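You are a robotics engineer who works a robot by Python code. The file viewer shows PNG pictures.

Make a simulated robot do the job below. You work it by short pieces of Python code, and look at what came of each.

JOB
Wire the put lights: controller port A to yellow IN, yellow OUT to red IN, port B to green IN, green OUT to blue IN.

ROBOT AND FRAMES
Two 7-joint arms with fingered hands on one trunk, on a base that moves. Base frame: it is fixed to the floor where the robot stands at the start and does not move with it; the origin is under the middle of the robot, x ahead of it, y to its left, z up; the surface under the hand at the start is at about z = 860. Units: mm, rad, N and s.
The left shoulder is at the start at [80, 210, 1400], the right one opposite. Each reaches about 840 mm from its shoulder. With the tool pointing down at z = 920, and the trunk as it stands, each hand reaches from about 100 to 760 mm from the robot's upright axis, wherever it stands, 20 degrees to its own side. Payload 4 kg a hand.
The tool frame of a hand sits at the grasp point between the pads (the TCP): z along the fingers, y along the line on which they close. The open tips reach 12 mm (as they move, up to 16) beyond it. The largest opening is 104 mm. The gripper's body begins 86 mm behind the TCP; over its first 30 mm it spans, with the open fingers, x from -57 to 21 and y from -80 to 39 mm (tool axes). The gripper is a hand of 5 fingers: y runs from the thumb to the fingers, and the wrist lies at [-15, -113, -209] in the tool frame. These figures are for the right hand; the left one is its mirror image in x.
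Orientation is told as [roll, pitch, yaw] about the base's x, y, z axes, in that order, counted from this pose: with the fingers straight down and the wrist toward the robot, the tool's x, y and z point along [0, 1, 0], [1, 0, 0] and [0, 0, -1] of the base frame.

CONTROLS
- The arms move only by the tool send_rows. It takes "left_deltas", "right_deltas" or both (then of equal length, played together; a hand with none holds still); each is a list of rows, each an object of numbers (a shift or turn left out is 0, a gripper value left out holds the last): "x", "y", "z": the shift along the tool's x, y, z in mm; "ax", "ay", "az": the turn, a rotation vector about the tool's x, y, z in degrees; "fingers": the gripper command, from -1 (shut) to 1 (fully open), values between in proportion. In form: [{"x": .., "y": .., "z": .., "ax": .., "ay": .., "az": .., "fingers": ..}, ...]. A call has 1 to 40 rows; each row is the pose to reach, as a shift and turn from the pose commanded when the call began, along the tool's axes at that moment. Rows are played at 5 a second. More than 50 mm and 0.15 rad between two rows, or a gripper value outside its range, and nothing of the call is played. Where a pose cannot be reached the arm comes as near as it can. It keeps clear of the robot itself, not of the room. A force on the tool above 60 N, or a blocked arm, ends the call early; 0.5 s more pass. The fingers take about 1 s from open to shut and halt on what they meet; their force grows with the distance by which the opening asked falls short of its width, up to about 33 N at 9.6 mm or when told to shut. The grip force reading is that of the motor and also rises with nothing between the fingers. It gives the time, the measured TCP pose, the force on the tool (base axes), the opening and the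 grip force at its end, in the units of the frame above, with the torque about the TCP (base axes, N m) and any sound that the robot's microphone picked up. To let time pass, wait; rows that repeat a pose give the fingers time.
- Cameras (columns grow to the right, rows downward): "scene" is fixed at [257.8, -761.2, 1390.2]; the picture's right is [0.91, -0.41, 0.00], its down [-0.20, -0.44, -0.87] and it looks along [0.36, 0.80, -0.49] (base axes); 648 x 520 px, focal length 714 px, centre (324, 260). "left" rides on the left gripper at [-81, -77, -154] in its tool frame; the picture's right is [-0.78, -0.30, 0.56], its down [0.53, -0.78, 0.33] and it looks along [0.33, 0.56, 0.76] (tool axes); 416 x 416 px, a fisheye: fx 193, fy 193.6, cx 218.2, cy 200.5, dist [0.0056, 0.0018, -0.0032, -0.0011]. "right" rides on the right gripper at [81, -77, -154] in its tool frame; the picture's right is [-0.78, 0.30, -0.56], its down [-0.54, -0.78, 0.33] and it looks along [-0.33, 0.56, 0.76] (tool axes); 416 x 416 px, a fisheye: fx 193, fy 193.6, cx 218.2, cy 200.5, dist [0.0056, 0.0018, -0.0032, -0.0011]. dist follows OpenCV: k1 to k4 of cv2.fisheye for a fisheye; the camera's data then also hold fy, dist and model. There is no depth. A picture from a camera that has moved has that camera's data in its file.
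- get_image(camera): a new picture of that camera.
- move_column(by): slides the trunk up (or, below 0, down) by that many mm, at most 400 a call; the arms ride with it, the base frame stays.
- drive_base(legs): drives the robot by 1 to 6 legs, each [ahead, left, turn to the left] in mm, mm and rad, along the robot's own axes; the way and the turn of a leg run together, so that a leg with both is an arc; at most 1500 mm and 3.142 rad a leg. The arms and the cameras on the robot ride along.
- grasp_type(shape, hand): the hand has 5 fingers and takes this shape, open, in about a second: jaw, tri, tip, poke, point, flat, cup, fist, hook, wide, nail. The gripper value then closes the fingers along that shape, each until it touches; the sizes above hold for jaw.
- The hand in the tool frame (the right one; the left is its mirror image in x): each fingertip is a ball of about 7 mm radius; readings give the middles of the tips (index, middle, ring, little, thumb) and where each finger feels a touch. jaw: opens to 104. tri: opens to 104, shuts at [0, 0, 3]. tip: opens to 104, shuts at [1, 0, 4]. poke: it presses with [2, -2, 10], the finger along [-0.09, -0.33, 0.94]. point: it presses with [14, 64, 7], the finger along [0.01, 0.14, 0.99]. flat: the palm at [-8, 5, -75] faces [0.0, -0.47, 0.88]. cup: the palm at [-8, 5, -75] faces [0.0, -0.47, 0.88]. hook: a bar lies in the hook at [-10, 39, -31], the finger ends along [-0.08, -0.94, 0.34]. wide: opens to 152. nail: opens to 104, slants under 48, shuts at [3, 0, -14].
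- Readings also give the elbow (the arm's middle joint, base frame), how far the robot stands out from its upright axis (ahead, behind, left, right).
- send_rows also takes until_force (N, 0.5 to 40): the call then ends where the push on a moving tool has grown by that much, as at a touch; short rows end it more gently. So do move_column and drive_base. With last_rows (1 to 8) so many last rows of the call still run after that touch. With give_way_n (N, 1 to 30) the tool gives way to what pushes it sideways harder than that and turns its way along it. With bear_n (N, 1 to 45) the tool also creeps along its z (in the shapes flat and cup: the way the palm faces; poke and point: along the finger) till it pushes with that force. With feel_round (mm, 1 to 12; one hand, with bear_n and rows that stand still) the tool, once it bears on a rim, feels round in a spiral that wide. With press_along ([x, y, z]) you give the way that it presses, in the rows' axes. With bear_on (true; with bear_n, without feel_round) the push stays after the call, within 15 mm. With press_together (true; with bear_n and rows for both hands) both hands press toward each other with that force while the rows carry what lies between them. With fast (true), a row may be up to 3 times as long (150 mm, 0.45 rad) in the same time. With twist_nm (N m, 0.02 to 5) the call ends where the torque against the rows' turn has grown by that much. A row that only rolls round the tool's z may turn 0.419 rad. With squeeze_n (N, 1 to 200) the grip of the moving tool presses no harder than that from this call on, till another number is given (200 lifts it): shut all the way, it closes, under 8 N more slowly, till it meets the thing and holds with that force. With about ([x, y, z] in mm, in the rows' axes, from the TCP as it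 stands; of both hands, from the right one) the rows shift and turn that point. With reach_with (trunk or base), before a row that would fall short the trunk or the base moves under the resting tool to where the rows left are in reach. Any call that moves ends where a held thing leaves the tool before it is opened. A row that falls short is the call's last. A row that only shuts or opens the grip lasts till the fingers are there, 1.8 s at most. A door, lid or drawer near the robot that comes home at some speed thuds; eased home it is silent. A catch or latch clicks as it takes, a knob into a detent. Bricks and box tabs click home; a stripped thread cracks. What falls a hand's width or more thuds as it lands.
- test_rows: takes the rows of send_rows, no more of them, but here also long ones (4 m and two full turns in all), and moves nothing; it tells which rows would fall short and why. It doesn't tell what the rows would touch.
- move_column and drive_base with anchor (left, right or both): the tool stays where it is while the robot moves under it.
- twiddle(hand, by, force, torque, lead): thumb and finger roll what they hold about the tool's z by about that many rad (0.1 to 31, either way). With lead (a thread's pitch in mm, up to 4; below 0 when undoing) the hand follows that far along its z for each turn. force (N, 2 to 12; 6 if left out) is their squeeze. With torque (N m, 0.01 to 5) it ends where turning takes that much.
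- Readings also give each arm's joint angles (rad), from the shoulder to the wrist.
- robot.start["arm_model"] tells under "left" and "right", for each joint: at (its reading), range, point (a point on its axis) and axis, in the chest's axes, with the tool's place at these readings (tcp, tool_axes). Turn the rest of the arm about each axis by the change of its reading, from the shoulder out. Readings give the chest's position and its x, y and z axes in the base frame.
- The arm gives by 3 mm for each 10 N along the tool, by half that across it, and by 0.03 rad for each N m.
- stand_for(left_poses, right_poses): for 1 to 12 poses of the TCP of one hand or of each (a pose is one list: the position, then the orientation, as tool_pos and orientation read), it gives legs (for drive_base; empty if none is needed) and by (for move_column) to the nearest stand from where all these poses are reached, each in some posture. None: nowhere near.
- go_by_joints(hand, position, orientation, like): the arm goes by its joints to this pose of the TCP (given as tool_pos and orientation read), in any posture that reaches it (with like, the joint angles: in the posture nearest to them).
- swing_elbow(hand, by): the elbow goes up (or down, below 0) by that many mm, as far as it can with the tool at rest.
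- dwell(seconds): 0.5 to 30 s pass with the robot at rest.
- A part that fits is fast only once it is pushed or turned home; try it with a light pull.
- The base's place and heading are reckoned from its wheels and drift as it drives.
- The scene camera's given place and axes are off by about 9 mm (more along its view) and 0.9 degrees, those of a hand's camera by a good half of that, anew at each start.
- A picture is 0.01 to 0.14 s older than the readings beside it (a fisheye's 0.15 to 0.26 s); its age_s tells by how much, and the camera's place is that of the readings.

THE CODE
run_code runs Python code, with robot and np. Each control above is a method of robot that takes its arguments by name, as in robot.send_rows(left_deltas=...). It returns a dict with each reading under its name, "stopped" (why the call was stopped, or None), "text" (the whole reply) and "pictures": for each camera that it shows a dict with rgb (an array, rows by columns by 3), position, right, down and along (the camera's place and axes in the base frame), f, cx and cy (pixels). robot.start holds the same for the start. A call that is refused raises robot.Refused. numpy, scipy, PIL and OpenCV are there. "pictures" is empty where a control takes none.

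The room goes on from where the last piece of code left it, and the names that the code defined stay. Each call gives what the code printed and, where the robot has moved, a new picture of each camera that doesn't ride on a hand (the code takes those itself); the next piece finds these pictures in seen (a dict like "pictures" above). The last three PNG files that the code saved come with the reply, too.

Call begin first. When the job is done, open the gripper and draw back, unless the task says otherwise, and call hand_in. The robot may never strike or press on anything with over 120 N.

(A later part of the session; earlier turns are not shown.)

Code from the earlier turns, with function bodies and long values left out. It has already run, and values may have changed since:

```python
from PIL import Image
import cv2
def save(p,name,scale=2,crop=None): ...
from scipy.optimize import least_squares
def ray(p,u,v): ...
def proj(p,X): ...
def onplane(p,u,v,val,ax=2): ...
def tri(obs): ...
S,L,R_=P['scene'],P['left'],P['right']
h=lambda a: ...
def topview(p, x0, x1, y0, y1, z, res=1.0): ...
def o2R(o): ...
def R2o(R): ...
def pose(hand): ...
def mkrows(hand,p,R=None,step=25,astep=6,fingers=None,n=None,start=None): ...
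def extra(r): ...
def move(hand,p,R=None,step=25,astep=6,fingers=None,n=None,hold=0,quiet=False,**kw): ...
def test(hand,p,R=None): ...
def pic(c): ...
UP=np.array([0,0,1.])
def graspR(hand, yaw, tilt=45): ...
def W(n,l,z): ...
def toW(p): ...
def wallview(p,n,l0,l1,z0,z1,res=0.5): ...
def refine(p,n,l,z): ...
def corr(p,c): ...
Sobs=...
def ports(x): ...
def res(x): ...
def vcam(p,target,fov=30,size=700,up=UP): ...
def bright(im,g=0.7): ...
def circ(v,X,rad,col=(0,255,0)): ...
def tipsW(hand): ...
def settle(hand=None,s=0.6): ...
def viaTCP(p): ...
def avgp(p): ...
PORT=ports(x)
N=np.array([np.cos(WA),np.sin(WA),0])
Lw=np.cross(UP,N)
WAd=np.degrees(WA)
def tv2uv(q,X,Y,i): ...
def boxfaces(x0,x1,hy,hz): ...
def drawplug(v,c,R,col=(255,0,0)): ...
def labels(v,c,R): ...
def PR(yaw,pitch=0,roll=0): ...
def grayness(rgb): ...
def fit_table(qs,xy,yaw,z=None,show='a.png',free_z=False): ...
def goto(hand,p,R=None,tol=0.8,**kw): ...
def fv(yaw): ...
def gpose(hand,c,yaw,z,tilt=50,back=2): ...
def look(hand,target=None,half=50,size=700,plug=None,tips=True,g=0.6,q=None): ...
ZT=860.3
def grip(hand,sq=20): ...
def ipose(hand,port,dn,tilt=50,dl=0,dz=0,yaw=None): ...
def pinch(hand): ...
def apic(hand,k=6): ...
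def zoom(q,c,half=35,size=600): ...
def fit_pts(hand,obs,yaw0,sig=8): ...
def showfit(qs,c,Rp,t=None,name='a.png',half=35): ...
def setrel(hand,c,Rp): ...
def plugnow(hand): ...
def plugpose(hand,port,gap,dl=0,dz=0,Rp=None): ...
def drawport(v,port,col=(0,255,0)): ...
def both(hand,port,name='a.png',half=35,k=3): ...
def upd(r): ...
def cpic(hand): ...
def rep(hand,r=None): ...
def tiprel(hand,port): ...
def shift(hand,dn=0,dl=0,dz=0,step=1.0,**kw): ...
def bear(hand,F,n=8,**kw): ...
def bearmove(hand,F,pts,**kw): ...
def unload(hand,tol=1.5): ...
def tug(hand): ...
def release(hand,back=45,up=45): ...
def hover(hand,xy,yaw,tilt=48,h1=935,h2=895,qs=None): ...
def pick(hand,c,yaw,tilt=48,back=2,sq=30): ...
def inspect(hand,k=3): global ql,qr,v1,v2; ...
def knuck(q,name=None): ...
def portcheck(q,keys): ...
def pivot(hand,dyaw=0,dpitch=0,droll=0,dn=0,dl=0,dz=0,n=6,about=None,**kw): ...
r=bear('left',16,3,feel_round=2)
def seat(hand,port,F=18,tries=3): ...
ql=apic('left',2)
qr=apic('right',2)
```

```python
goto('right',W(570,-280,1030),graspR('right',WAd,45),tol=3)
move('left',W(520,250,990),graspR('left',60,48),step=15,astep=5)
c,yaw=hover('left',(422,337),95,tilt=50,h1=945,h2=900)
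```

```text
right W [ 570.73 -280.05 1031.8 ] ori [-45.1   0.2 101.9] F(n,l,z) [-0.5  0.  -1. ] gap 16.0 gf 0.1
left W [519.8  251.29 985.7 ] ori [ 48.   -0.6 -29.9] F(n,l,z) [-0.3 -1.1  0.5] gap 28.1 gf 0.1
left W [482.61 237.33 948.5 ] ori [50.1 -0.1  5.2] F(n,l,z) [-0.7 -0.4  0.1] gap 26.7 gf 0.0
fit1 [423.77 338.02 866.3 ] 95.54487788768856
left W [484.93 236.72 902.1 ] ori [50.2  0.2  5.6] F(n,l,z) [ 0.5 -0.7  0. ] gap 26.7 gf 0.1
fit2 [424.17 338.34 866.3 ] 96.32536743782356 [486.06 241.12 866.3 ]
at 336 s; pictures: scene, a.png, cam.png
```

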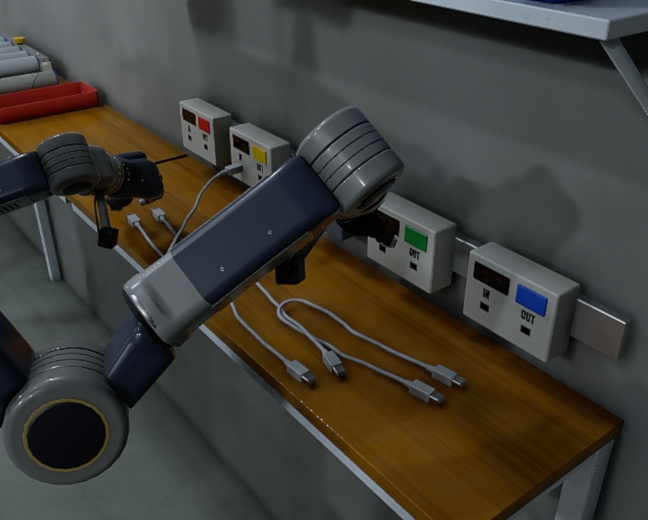

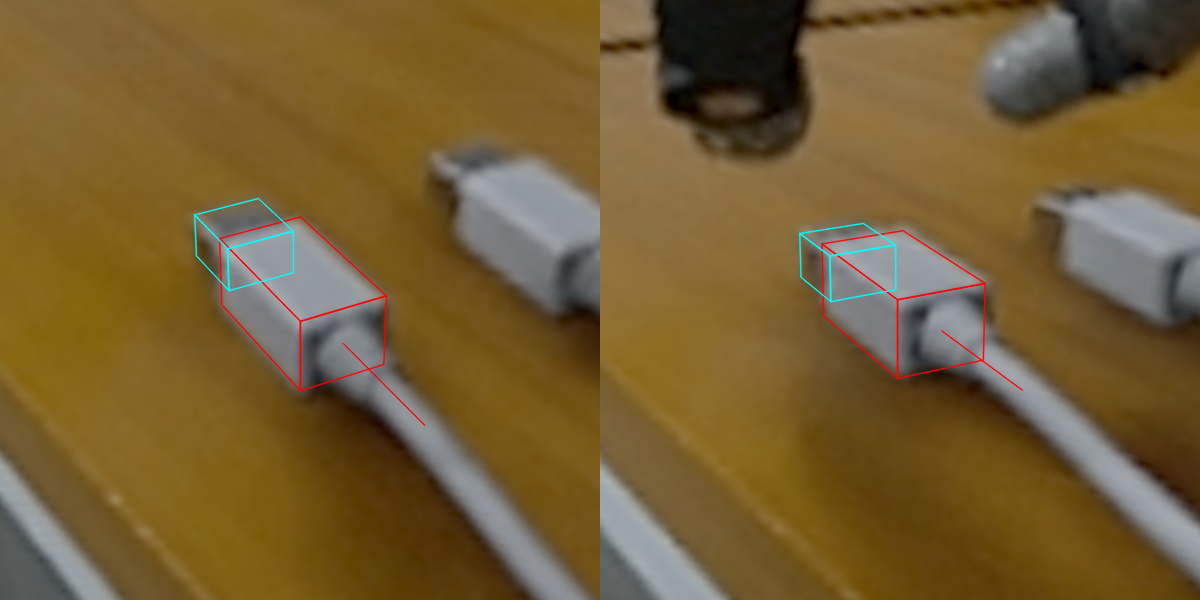

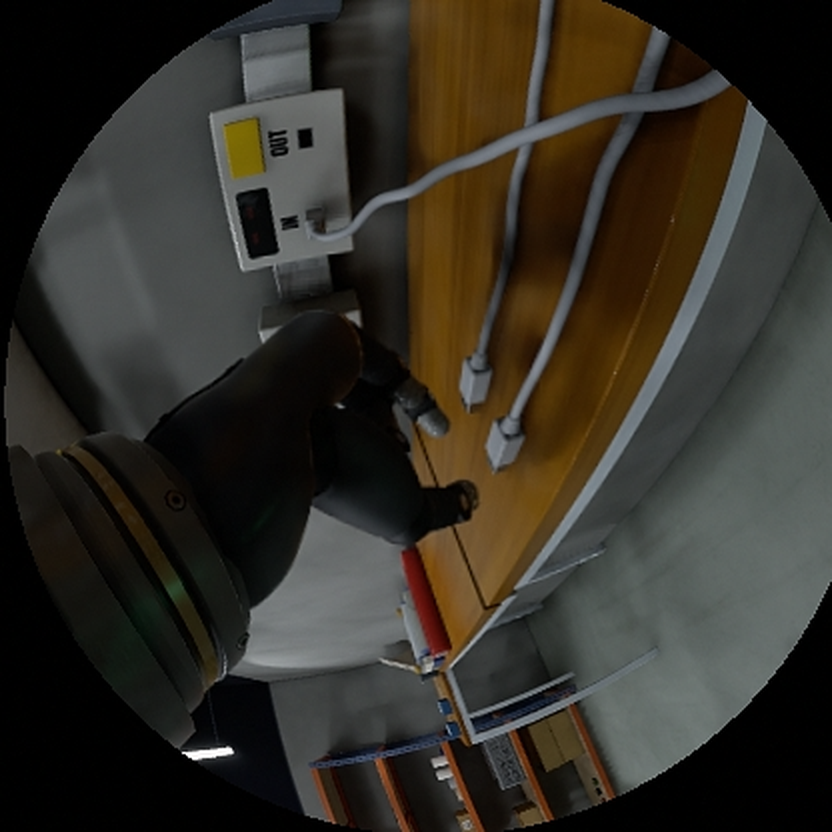

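```python
def pick(hand,c,yaw,tilt=50,back=7,sq=20,lift=25):
    p,R=gpose(hand,c,yaw,864,tilt,back)
    r=move(hand,p,R,step=3,until_force=2.5); settle(s=0.5); q=apic(hand,1); print('pinch in plug',PR(yaw).T@(pinch(hand)-c))
    v0=zoom(q,pinch(hand),35,600); drawplug(v0,c,PR(yaw))
    if pinch(hand)[2]>871.5: print('TOO HIGH'); Image.fromarray(v0['rgb']).save('a.png'); return False
    grip(hand,sq); q=apic(hand,2); v1=zoom(q,pinch(hand),35,600)
    shift(hand,dz=lift,step=8,hold=2); q=apic(hand,2); v2=zoom(q,pinch(hand),35,600)
    Image.fromarray(np.hstack([v0['rgb'],v1['rgb'],v2['rgb']])).save('a.png'); return True
if pick('left',c,yaw):
    move('left',W(520,400,900),graspR('left',90,50),step=8,astep=3)
    save(pic('scene'),'scene.png',2.5,(0,100,400,400))
```

```text
left W [486.81 232.12 870.9 ] ori [50.  -0.3  6.1] F(n,l,z) [ 0.9 -0.5  0.9] gap 25.2 gf 0.0
  > left_touch: [-, -, -, -, [-3.3, -23.6, 13.0]]
  > stopped in row 12 (left hand): the force on the tool changed by as much as was asked; the commanded pose now lies on the row's line, as far along as the tool got
pinch in plug [-6.56 -0.11  1.94]
left W [485.9  233.14 869.7 ] ori [49.8 -0.4  6.1] F(n,l,z) [ 0.2 -0.8  1.8] gap 10.5 gf 3.2
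left W [485.82 233.26 869.8 ] ori [49.8 -0.4  6.1] F(n,l,z) [ 1.2 -0.2  1.2] gap 10.9 gf 9.4
  > left_touch: [[-1.0, 7.5, 4.8], -, -, -, [0.4, -7.9, 2.6]]
[[-1.3, 11.0, 4.0], [8.1, -3.5, -58.7], [24.4, -4.2, -65.7], [36.6, -4.5, -69.5], [-0.6, -14.2, 2.7]]
left W [487.36 229.96 895.4 ] ori [50.1 -0.3  6.1] F(n,l,z) [ 0.3 -0.3 -0.1] gap 10.3 gf 9.2
  > left_touch: [[-0.4, 7.1, 4.3], -, -, -, [0.0, -7.5, 2.9]]
left W [519.01 402.46 898.3 ] ori [50.1 -0.1  0.4] F(n,l,z) [-0.2 -0.3 -0.7] gap 10.4 gf 8.9
  > left_touch: [[-0.3, 6.6, 4.3], -, -, -, [0.6, -7.8, 3.5]]
at 348 s; pictures: scene, a.png, scene.png
```

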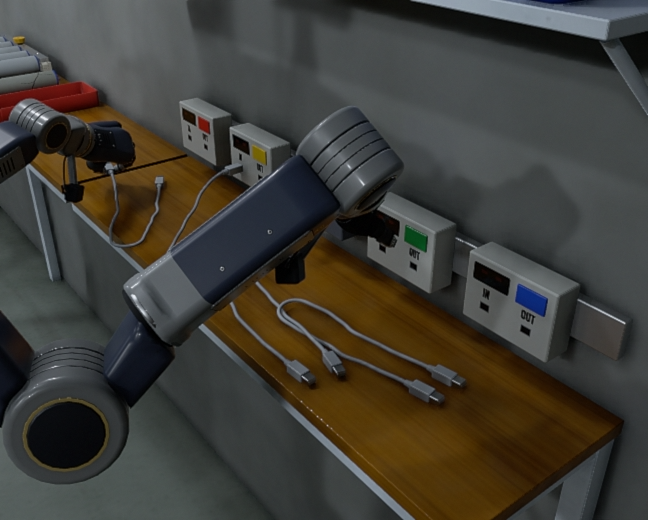

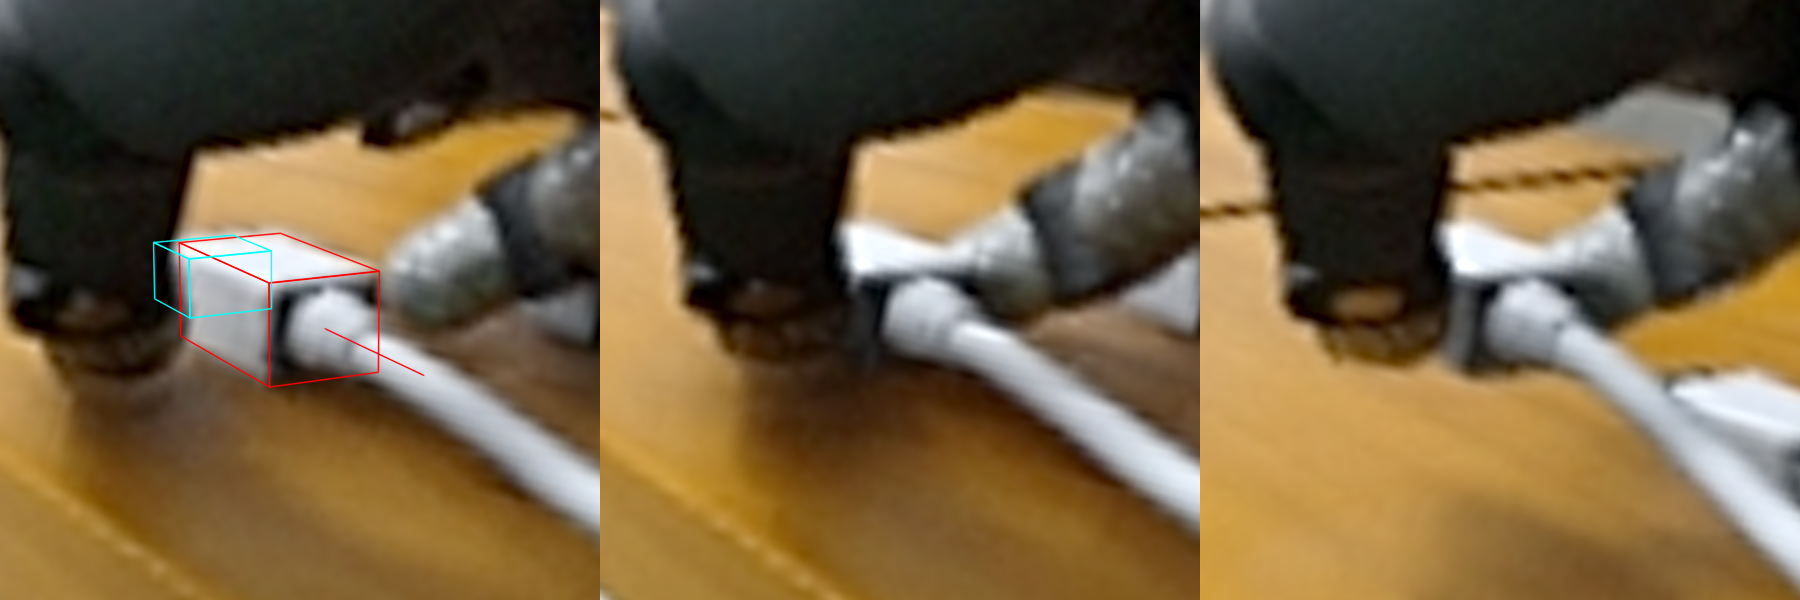

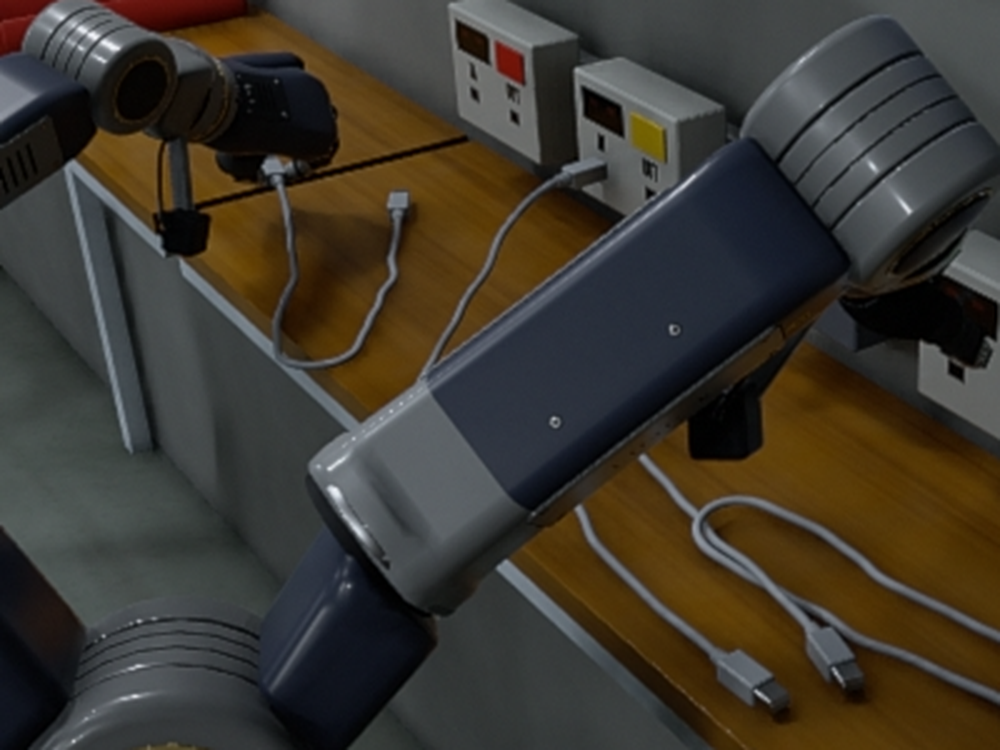

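```python
move('left',W(585,385,940),graspR('left',50,50),step=8,astep=3)
s1=pic('scene')
p,R=ipose('left','rIN',60,tilt=49,dz=1); goto('left',p,R,step=8,astep=3)
s2=pic('scene')
Image.fromarray(np.hstack([s1['rgb'][80:330,30:300],s2['rgb'][80:330,30:300]])).resize((1620,750),Image.LANCZOS).save('scene.png')
print(test('right',W(610,235,1005),graspR('right',WAd+15,45)))
```

```text
left W [583.72 385.21 941.  ] ori [ 50.   -0.1 -40.5] F(n,l,z) [ 0.  -0.3 -0.3] gap 9.3 gf 8.8
  > left_touch: [[-0.7, 6.1, 4.2], -, -, -, [0.1, -8.4, 3.0]]
left W [597.8  355.67 947.4 ] ori [ 48.8   0.5 -78.1] F(n,l,z) [-0.3 -0.3  0. ] gap 10.3 gf 8.8
every row is in reach
right fingertips at the last pose, as now bent (base frame): [[540.0, 372.0, 1002.0], [522.0, 343.0, 1045.0], [529.0, 342.0, 1062.0], [532.0, 343.0, 1076.0], [553.0, 346.0, 1004.0]]
at 356 s; pictures: scene, scene.png
```

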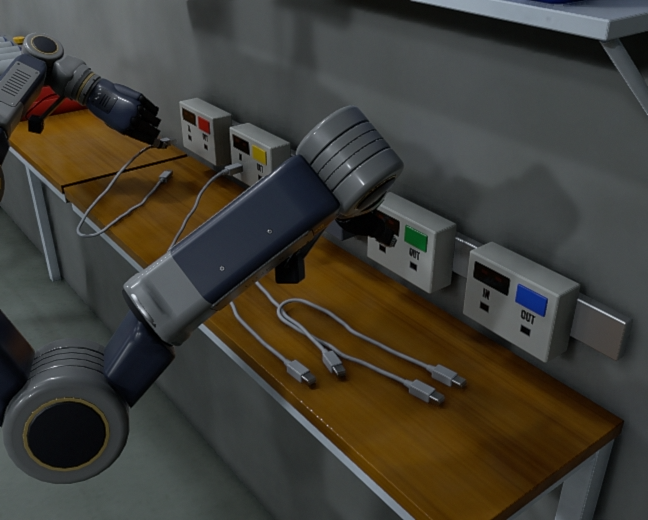

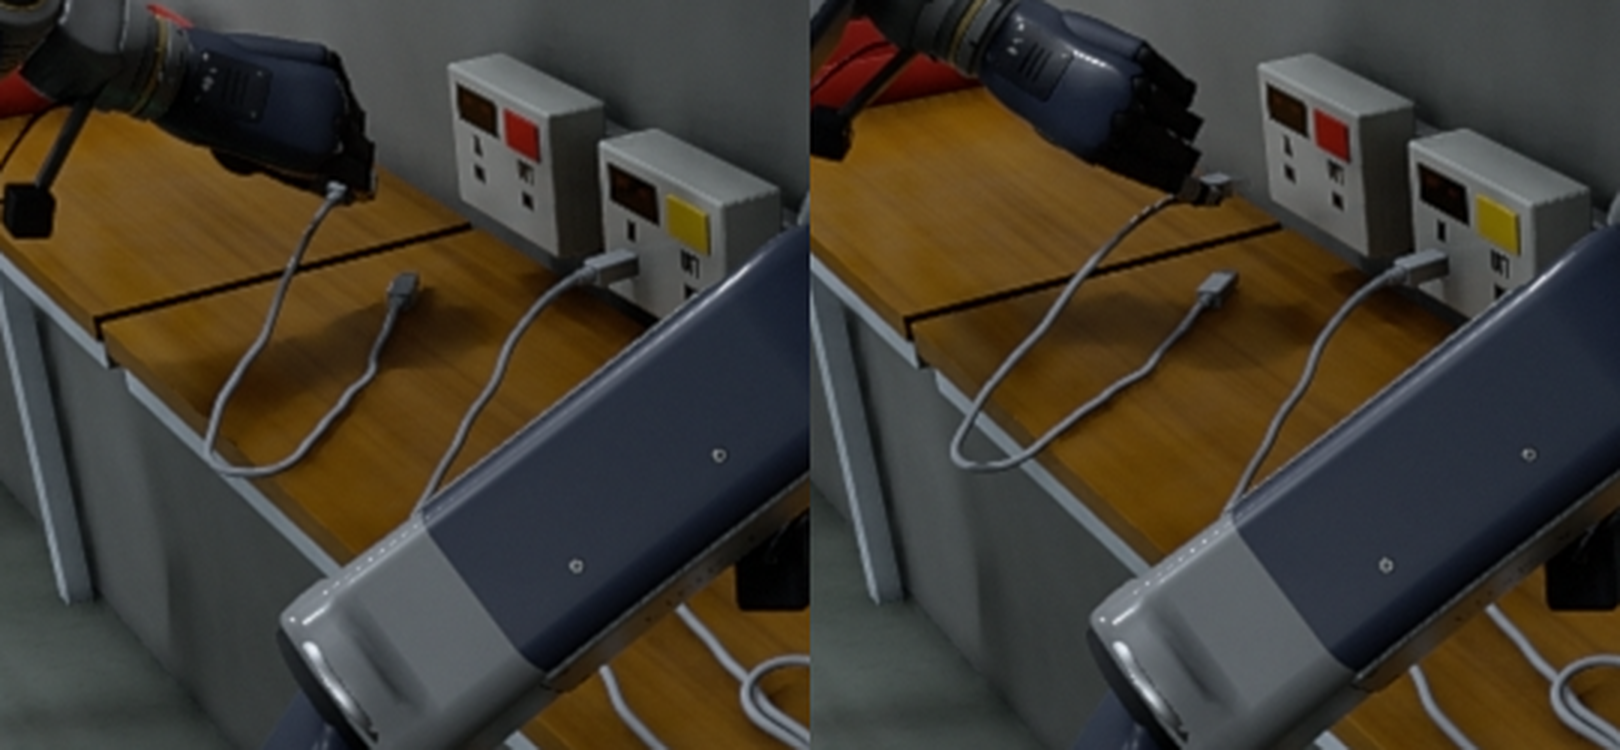

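```python
Sp=[(PORT[k]+[0,0,-0.7],(h(a),h(b))) for k,(a,b) in Sobs.items()]+[(np.array([424.2,338.3,866.3]),(h(267),h(440))),(np.array([467.5,343,866.3]),(h(317),h(429))),(np.array([580,220,866.3]),(h(488),h(465))),(np.array([539,203,866.3]),(h(445),h(484)))]
fs=lambda t:np.r_[np.concatenate([(proj(corr(S,t),X)-uv)/0.5 for X,uv in Sp]),t[:3]/12,t[3:]/0.016]
ss=least_squares(fs,np.zeros(6),x_scale=[1,1,1,.003,.003,.003]); CS=ss.x; print(CS[:3],np.degrees(CS[3:]),np.sqrt(np.mean(fs(CS)[:-6]**2))*0.5)
def spic(): return corr(pic('scene'),CS)
def wtop(p,n0=400,n1=730,l0=-540,l1=560,z=None,res=0.7,grid=True):
    z=ZT+5 if z is None else z
    ns=np.arange(n1,n0,-res); ls=np.arange(l1,l0,-res); NN,LL=np.meshgrid(ns,ls,indexing='ij')
    uv=proj(p,NN.reshape(-1,1)*N+LL.reshape(-1,1)*Lw+z*UP).reshape(NN.shape+(2,)).astype(np.float32)
    im=np.ascontiguousarray(bright(np.clip(cv2.remap(p['rgb'],uv[...,0],uv[...,1],cv2.INTER_CUBIC),0,255)))
    if grid:
        for l in range(int(np.ceil(l0/50))*50,int(l1),50):
            for n in range(int(np.ceil(n0/50))*50,int(n1),50): cv2.drawMarker(im,(int((l1-l)/res),int((n1-n)/res)),(0,255,255),cv2.MARKER_CROSS,5,1)
            cv2.putText(im,str(l),(int((l1-l)/res)-12,12),0,0.4,(0,255,255),1)
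        for n in range(int(np.ceil(n0/50))*50,int(n1),50): cv2.putText(im,str(n),(0,int((n1-n)/res)+4),0,0.4,(0,255,255),1)
    return im
Image.fromarray(np.vstack([wtop(corr(S,CS)),wtop(spic())])).save('top.png')
```

```text
[  2.23  -0.05 -14.16] [-0.16  1.15  0.19] 0.4139641820480645
at 356 s; pictures: top.png
```

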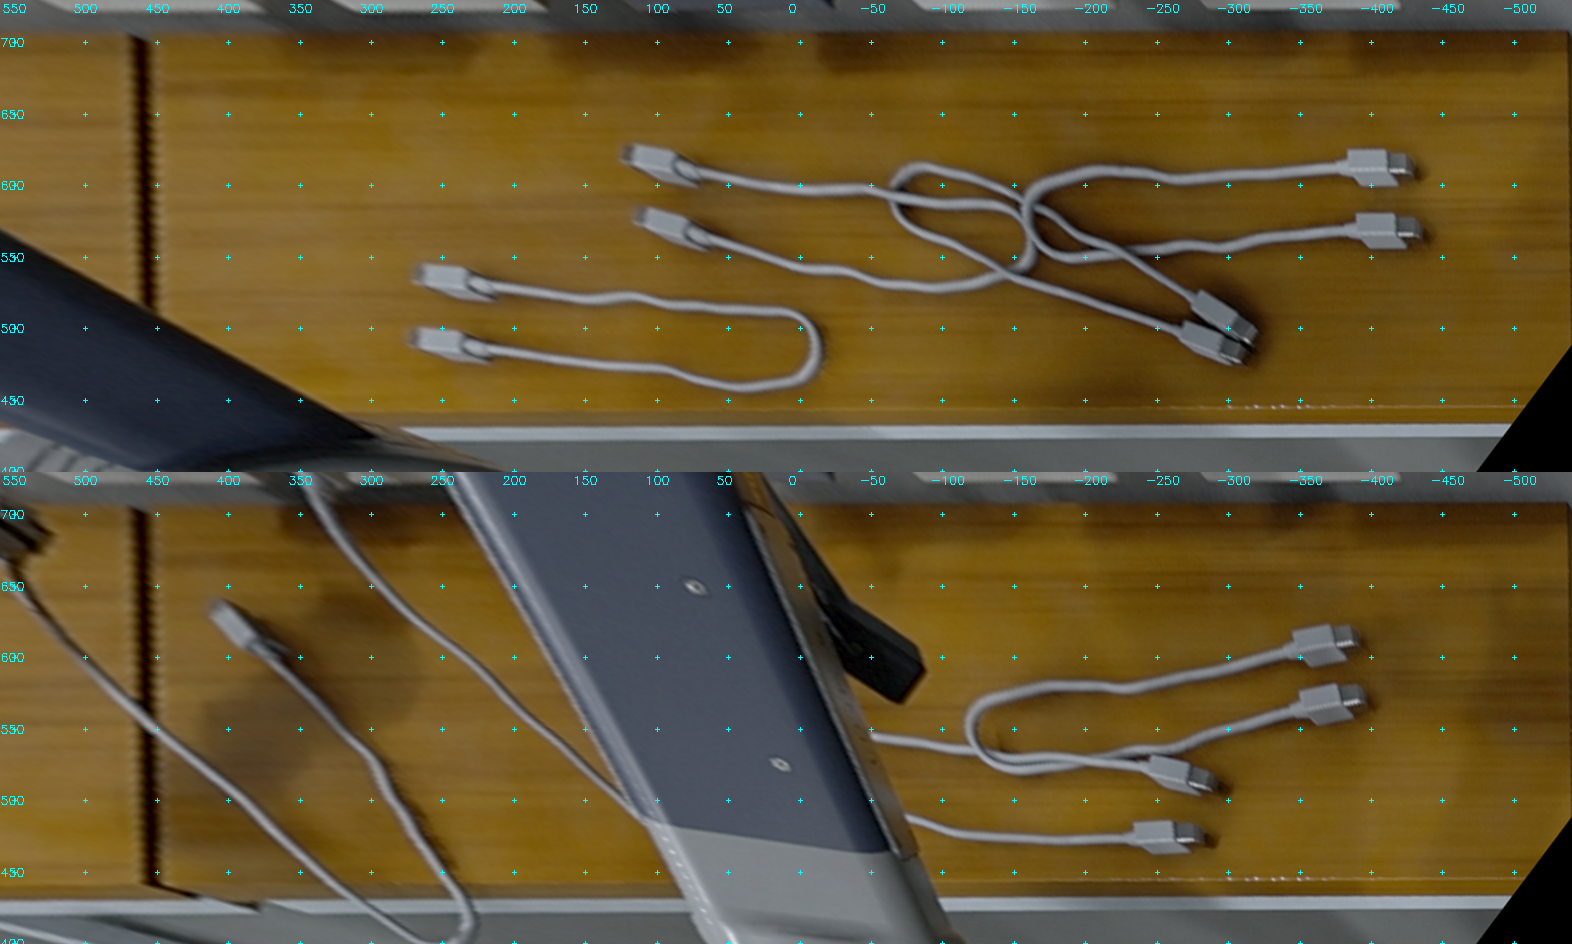

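```python
move('left',W(560,485,925),graspR('left',70,50),step=8,astep=3)
move('left',W(560,485,885),graspR('left',70,50),step=8,astep=3)
r=shift('left',dz=-20,step=2,until_force=2.5)
def letgo(hand):
    r=upd(robot.send_rows(**{hand+'_deltas':[{'fingers':-0.75},{'fingers':-0.6},{'fingers':-0.45},{'fingers':-0.45}]})); extra(r)
    shift(hand,dz=70,step=10,hold=1); settle()
letgo('left')
q=cpic('left'); save(q,'cam.png',2); s=spic()
Image.fromarray(np.vstack([wtop(s,l0=0,l1=620,res=0.5),wtop(q,l0=0,l1=620,res=0.5)])).save('top.png')
```

```text
left W [559.55 484.04 923.6 ] ori [ 50.2  -0.6 -19.7] F(n,l,z) [-0.5  1.  -0.1] gap 10.9 gf 9.2
  > left_touch: [[-1.4, 5.8, 4.0], -, -, -, [-1.4, -9.0, 3.0]]
left W [559.46 486.   884.5 ] ori [ 49.7   0.2 -19.7] F(n,l,z) [-0.9 -0.1 -0.3] gap 10.9 gf 8.8
  > left_touch: [[-0.3, 6.2, 3.8], -, -, -, [-1.1, -8.7, 2.6]]
left W [559.65 483.1  870.7 ] ori [ 49.7   0.2 -19.7] F(n,l,z) [-0.4 -0.4  0.6] gap 10.5 gf 11.2
  > left_touch: [[-0.9, 7.3, 4.4], -, -, -, [-0.7, -9.9, 2.7]]
  > stopped in row 10 (left hand): the force on the tool changed by as much as was asked; the commanded pose now lies on the row's line, as far along as the tool got
  > left_touch: [-, -, -, -, [-2.8, -25.6, 11.8]]
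left W [560.91 483.24 939.5 ] ori [ 49.7   0.2 -19.7] F(n,l,z) [ 0.5 -0.1  0. ] gap 29.7 gf 0.0
at 369 s; pictures: scene, cam.png, top.png
```

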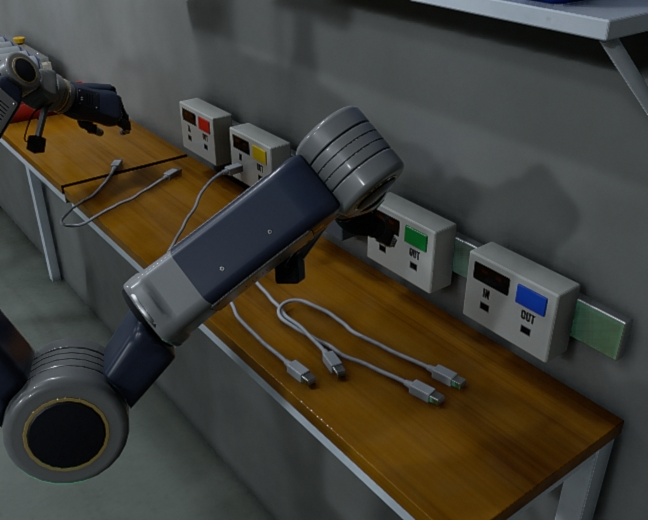

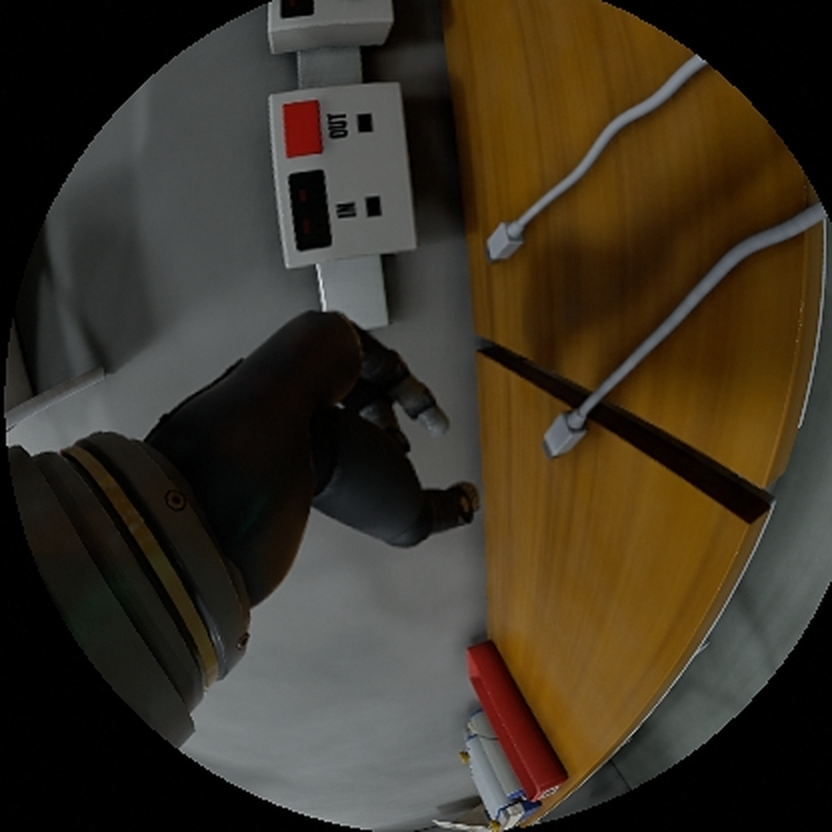

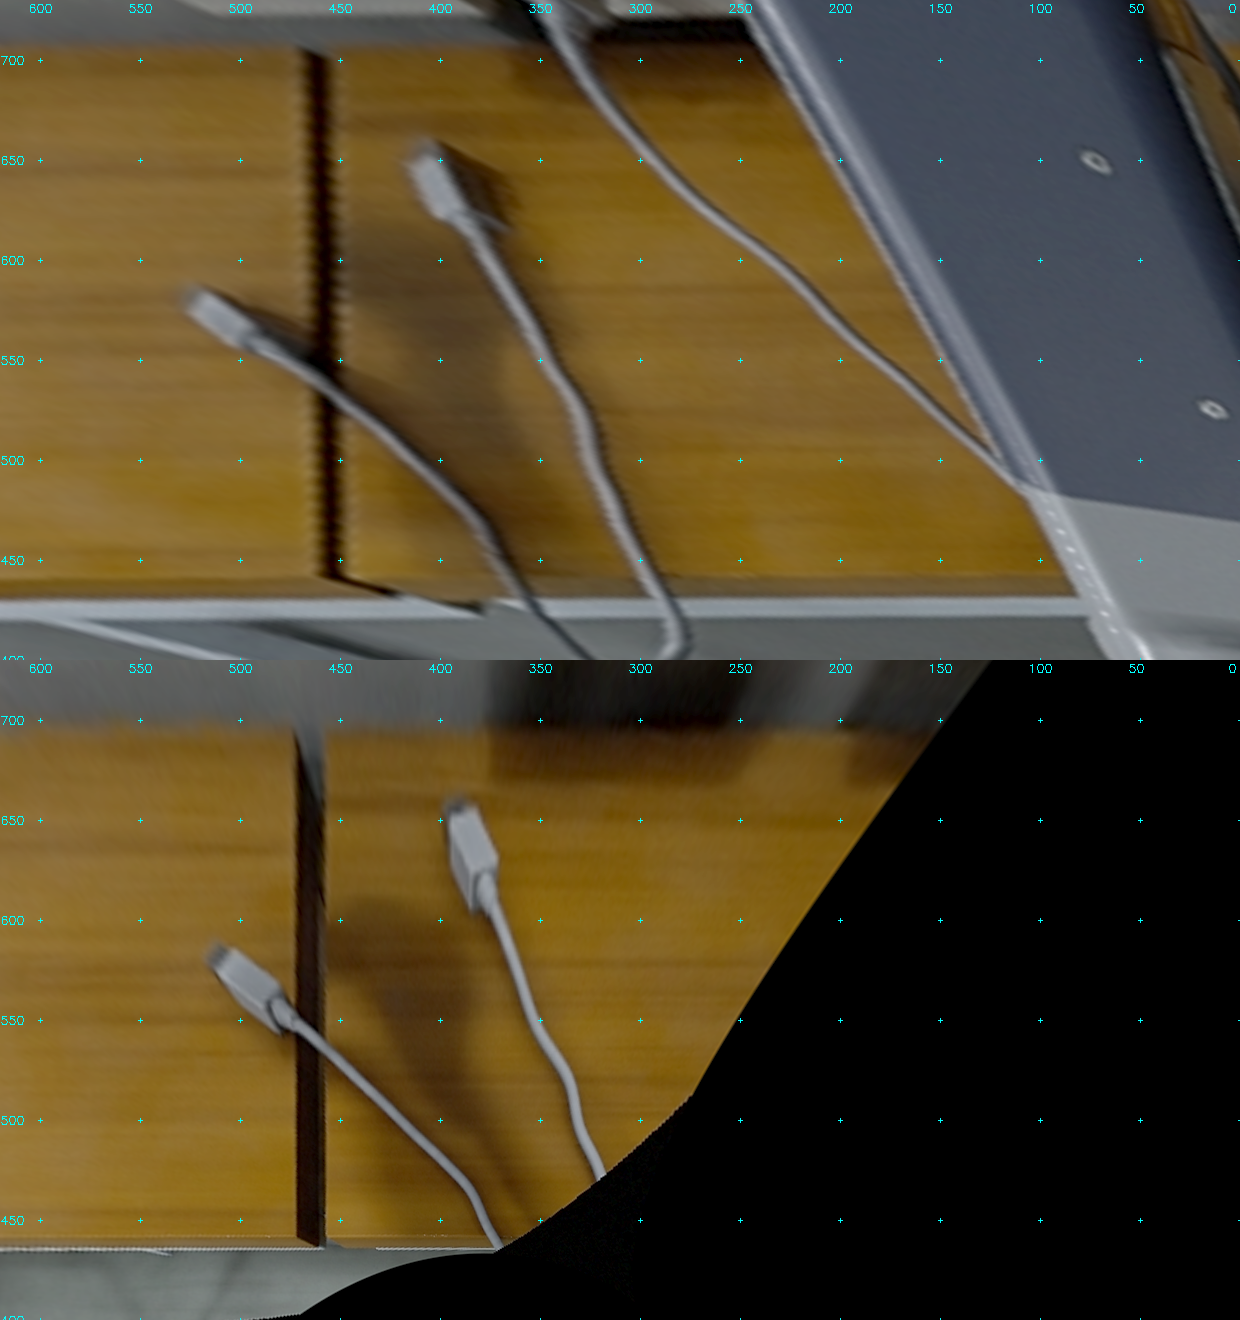

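```python
c,yaw=fit_table([q],W(632,382,0)[:2],32,show=None); print(toW(c),yaw)
move('left',W(590,400,945),graspR('left',yaw,50),step=12,astep=5,quiet=True)
c,yaw=hover('left',c[:2]-0*fv(yaw)[:2],yaw,tilt=50,h1=930,h2=895)
```

```text
[627.2  383.66 866.3 ] 36.55051595940746
left W [622.84 383.   932.1 ] ori [ 50.   -0.1 -53.5] F(n,l,z) [-0.3  0.6  0.9] gap 27.8 gf 0.0
fit1 [532.09 508.19 866.3 ] 36.41841363872689
left W [622.46 381.24 897.2 ] ori [ 50.    0.  -53.9] F(n,l,z) [1.  0.7 0.6] gap 27.8 gf 0.0
fit2 [532.51 508.22 866.3 ] 37.68122825449383 [627.83 384.29 866.3 ]
at 376 s; pictures: scene, a.png, cam.png
```

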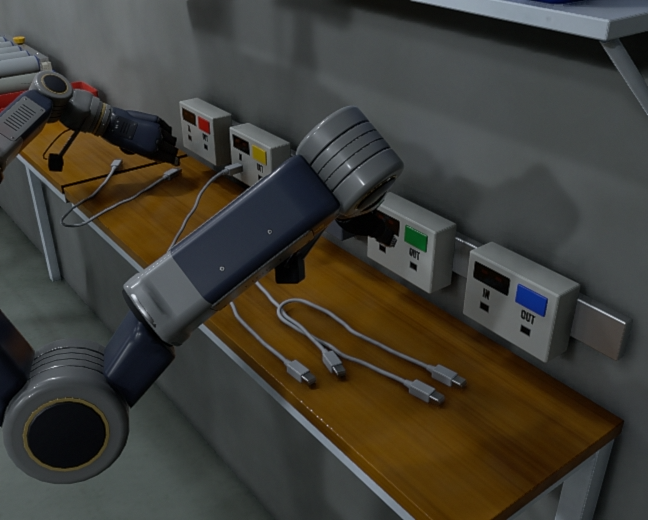

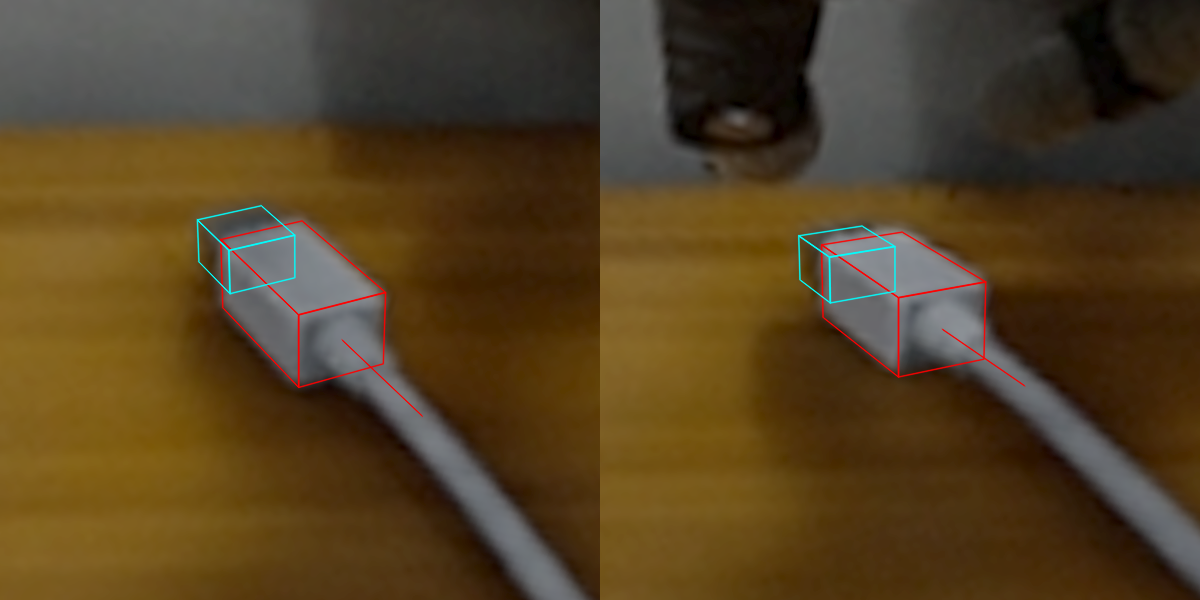

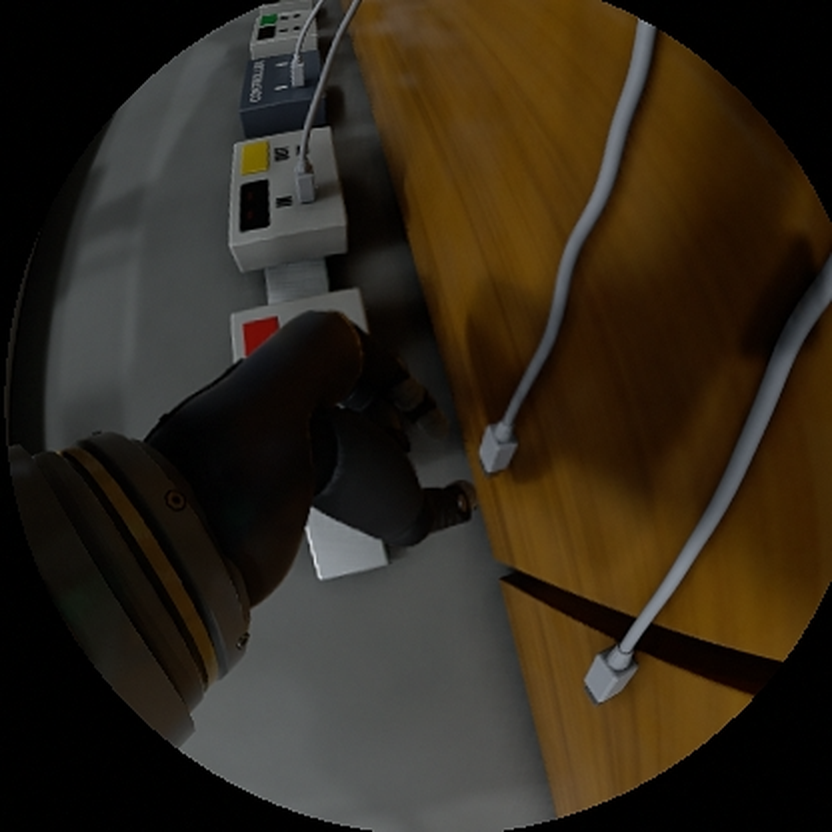

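```python
if pick('left',c,yaw,back=6.5):
    move('left',W(612,350,940),graspR('left',20,50),step=8,astep=3)
    s1=spic()
    move('left',W(610,240,970),graspR('left',5,50),step=8,astep=3)
    s2=spic()
    Image.fromarray(np.vstack([wtop(s,l0=0,l1=620,res=0.6) for s in(s1,s2)])).save('top.png')
```

```text
left W [619.25 380.6  870.8 ] ori [ 50.    0.1 -52.3] F(n,l,z) [-0.9 -0.7  1.8] gap 22.0 gf 0.0
  > left_touch: [[-3.1, 22.1, 13.1], -, -, -, [-3.1, -24.2, 12.5]]
  > stopped in row 11 (left hand): the force on the tool changed by as much as was asked; the commanded pose now lies on the row's line, as far along as the tool got
pinch in plug [-7.08  0.58  1.17]
left W [619.21 380.4  870.9 ] ori [ 49.8   0.1 -52.5] F(n,l,z) [ 0.5 -0.5  2.7] gap 15.5 gf 0.2
left W [618.86 380.68 870.8 ] ori [ 50.    0.  -52.3] F(n,l,z) [1.7 0.  2.7] gap 11.3 gf 19.9
  > left_touch: [[-0.6, 9.1, 5.2], -, -, -, [0.1, -7.6, 1.8]]
[[-1.1, 12.4, 4.6], [8.3, -4.4, -53.2], [25.6, -7.1, -62.2], [36.1, -8.4, -68.3], [-0.4, -11.9, 2.5]]
left W [618.43 382.01 894.2 ] ori [ 49.9   0.2 -52.4] F(n,l,z) [-0.6 -0.8 -0.6] gap 12.3 gf 8.7
  > left_touch: [[-1.7, 6.6, 4.0], -, -, -, [-1.0, -8.6, 2.9]]
left W [611.68 349.8  941.3 ] ori [ 49.7  -0.3 -70.1] F(n,l,z) [-0.5  0.5 -0.2] gap 12.3 gf 8.8
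  > left_touch: [[-0.8, 6.7, 3.8], -, -, -, [-0.8, -8.2, 2.2]]
left W [611.08 240.98 969.2 ] ori [ 50.2   0.3 -84.8] F(n,l,z) [ 0.8  0.  -1.2] gap 12.4 gf 8.8
  > left_touch: [[-1.0, 6.5, 3.8], -, -, -, [-0.7, -6.7, 2.4]]
at 388 s; pictures: scene, a.png, top.png
```

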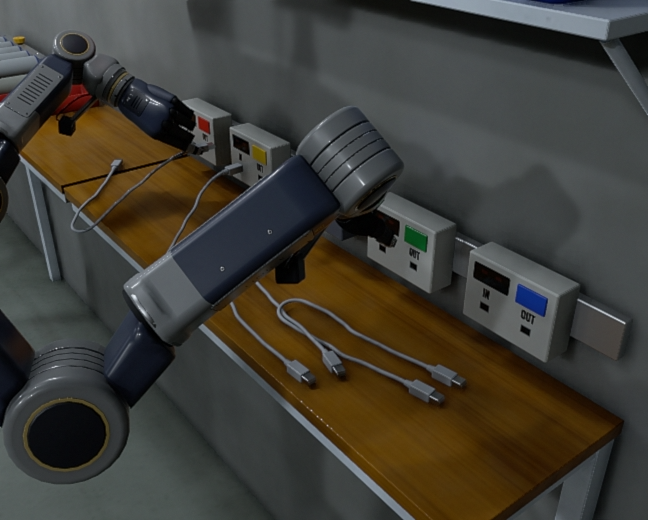

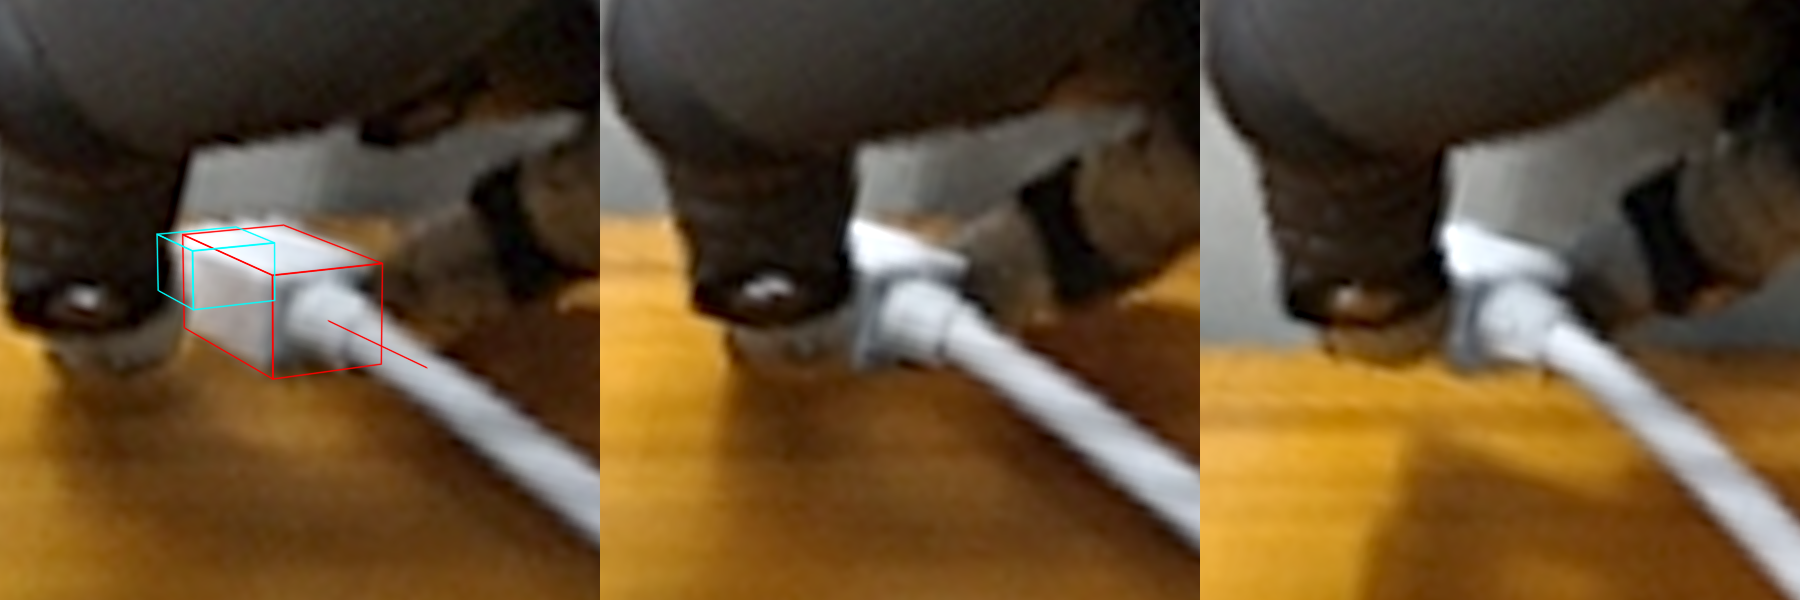

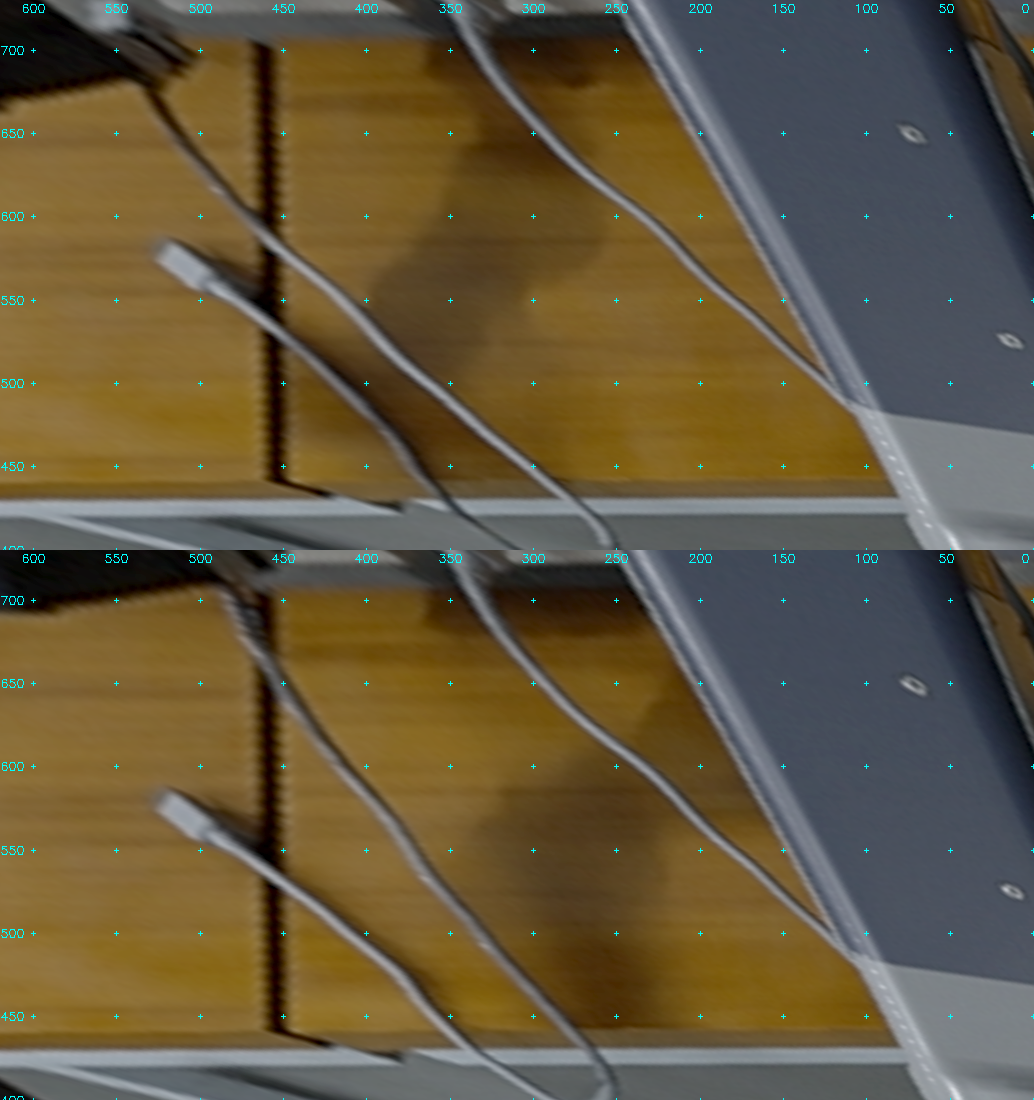

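```python
move('left',W(600,160,978),graspR('left',5,50),step=8,astep=3)
move('left',W(600,70,968),graspR('left',5,50),step=8,astep=3)
s1=spic()
p,R=ipose('left','yOUT',60,tilt=49,dz=1); goto('left',p,R,step=8,astep=3)
s2=spic()
Image.fromarray(np.vstack([wtop(s,l0=0,l1=620,res=0.6) for s in(s1,s2)])).save('top.png')
goto('right',W(600,-130,1010),graspR('right',WAd+12,45),tol=3)
goto('right',W(612,-5,1005),graspR('right',WAd+12,45),tol=3); settle()
inspect('left')
```

```text
left W [599.18 158.43 977.9 ] ori [ 49.9   0.1 -85.1] F(n,l,z) [0.  0.  0.1] gap 12.4 gf 8.8
  > left_touch: [[-1.1, 6.8, 4.6], -, -, -, [-0.8, -6.5, 1.4]]
left W [599.15  71.68 966.9 ] ori [ 49.9   0.2 -85.1] F(n,l,z) [ 0.2 -0.4 -0.3] gap 12.8 gf 8.9
  > left_touch: [[-1.2, 7.6, 4.5], -, -, -, [-1.8, -7.1, 2.4]]
left W [597.18 113.23 947.6 ] ori [ 48.9  -0.1 -77.9] F(n,l,z) [-0.4 -0.1 -0.7] gap 12.8 gf 9.0
right W [ 601.07 -128.24 1010.9 ] ori [-44.7  -0.1 113.8] F(n,l,z) [ 0.7  0.5 -0.1] gap 16.0 gf 0.0
right W [ 612.71   -3.38 1003.9 ] ori [-45.3   0.2 114.4] F(n,l,z) [ 0.6  0.2 -0.4] gap 16.0 gf 0.0
left W [597.99 113.7  946.83] ori [ 48.9  -0.1 -77.8] F(n,l,z) [-0.1  0.4  0.3] gap 12.7 gf 9.7
[[-1.1, 12.4, 4.6], [8.3, -1.4, -59.1], [24.6, -4.7, -64.5], [36.8, -6.1, -70.3], [-1.0, -13.2, 1.9]]
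at 403 s; pictures: scene, top.png, a.png
```

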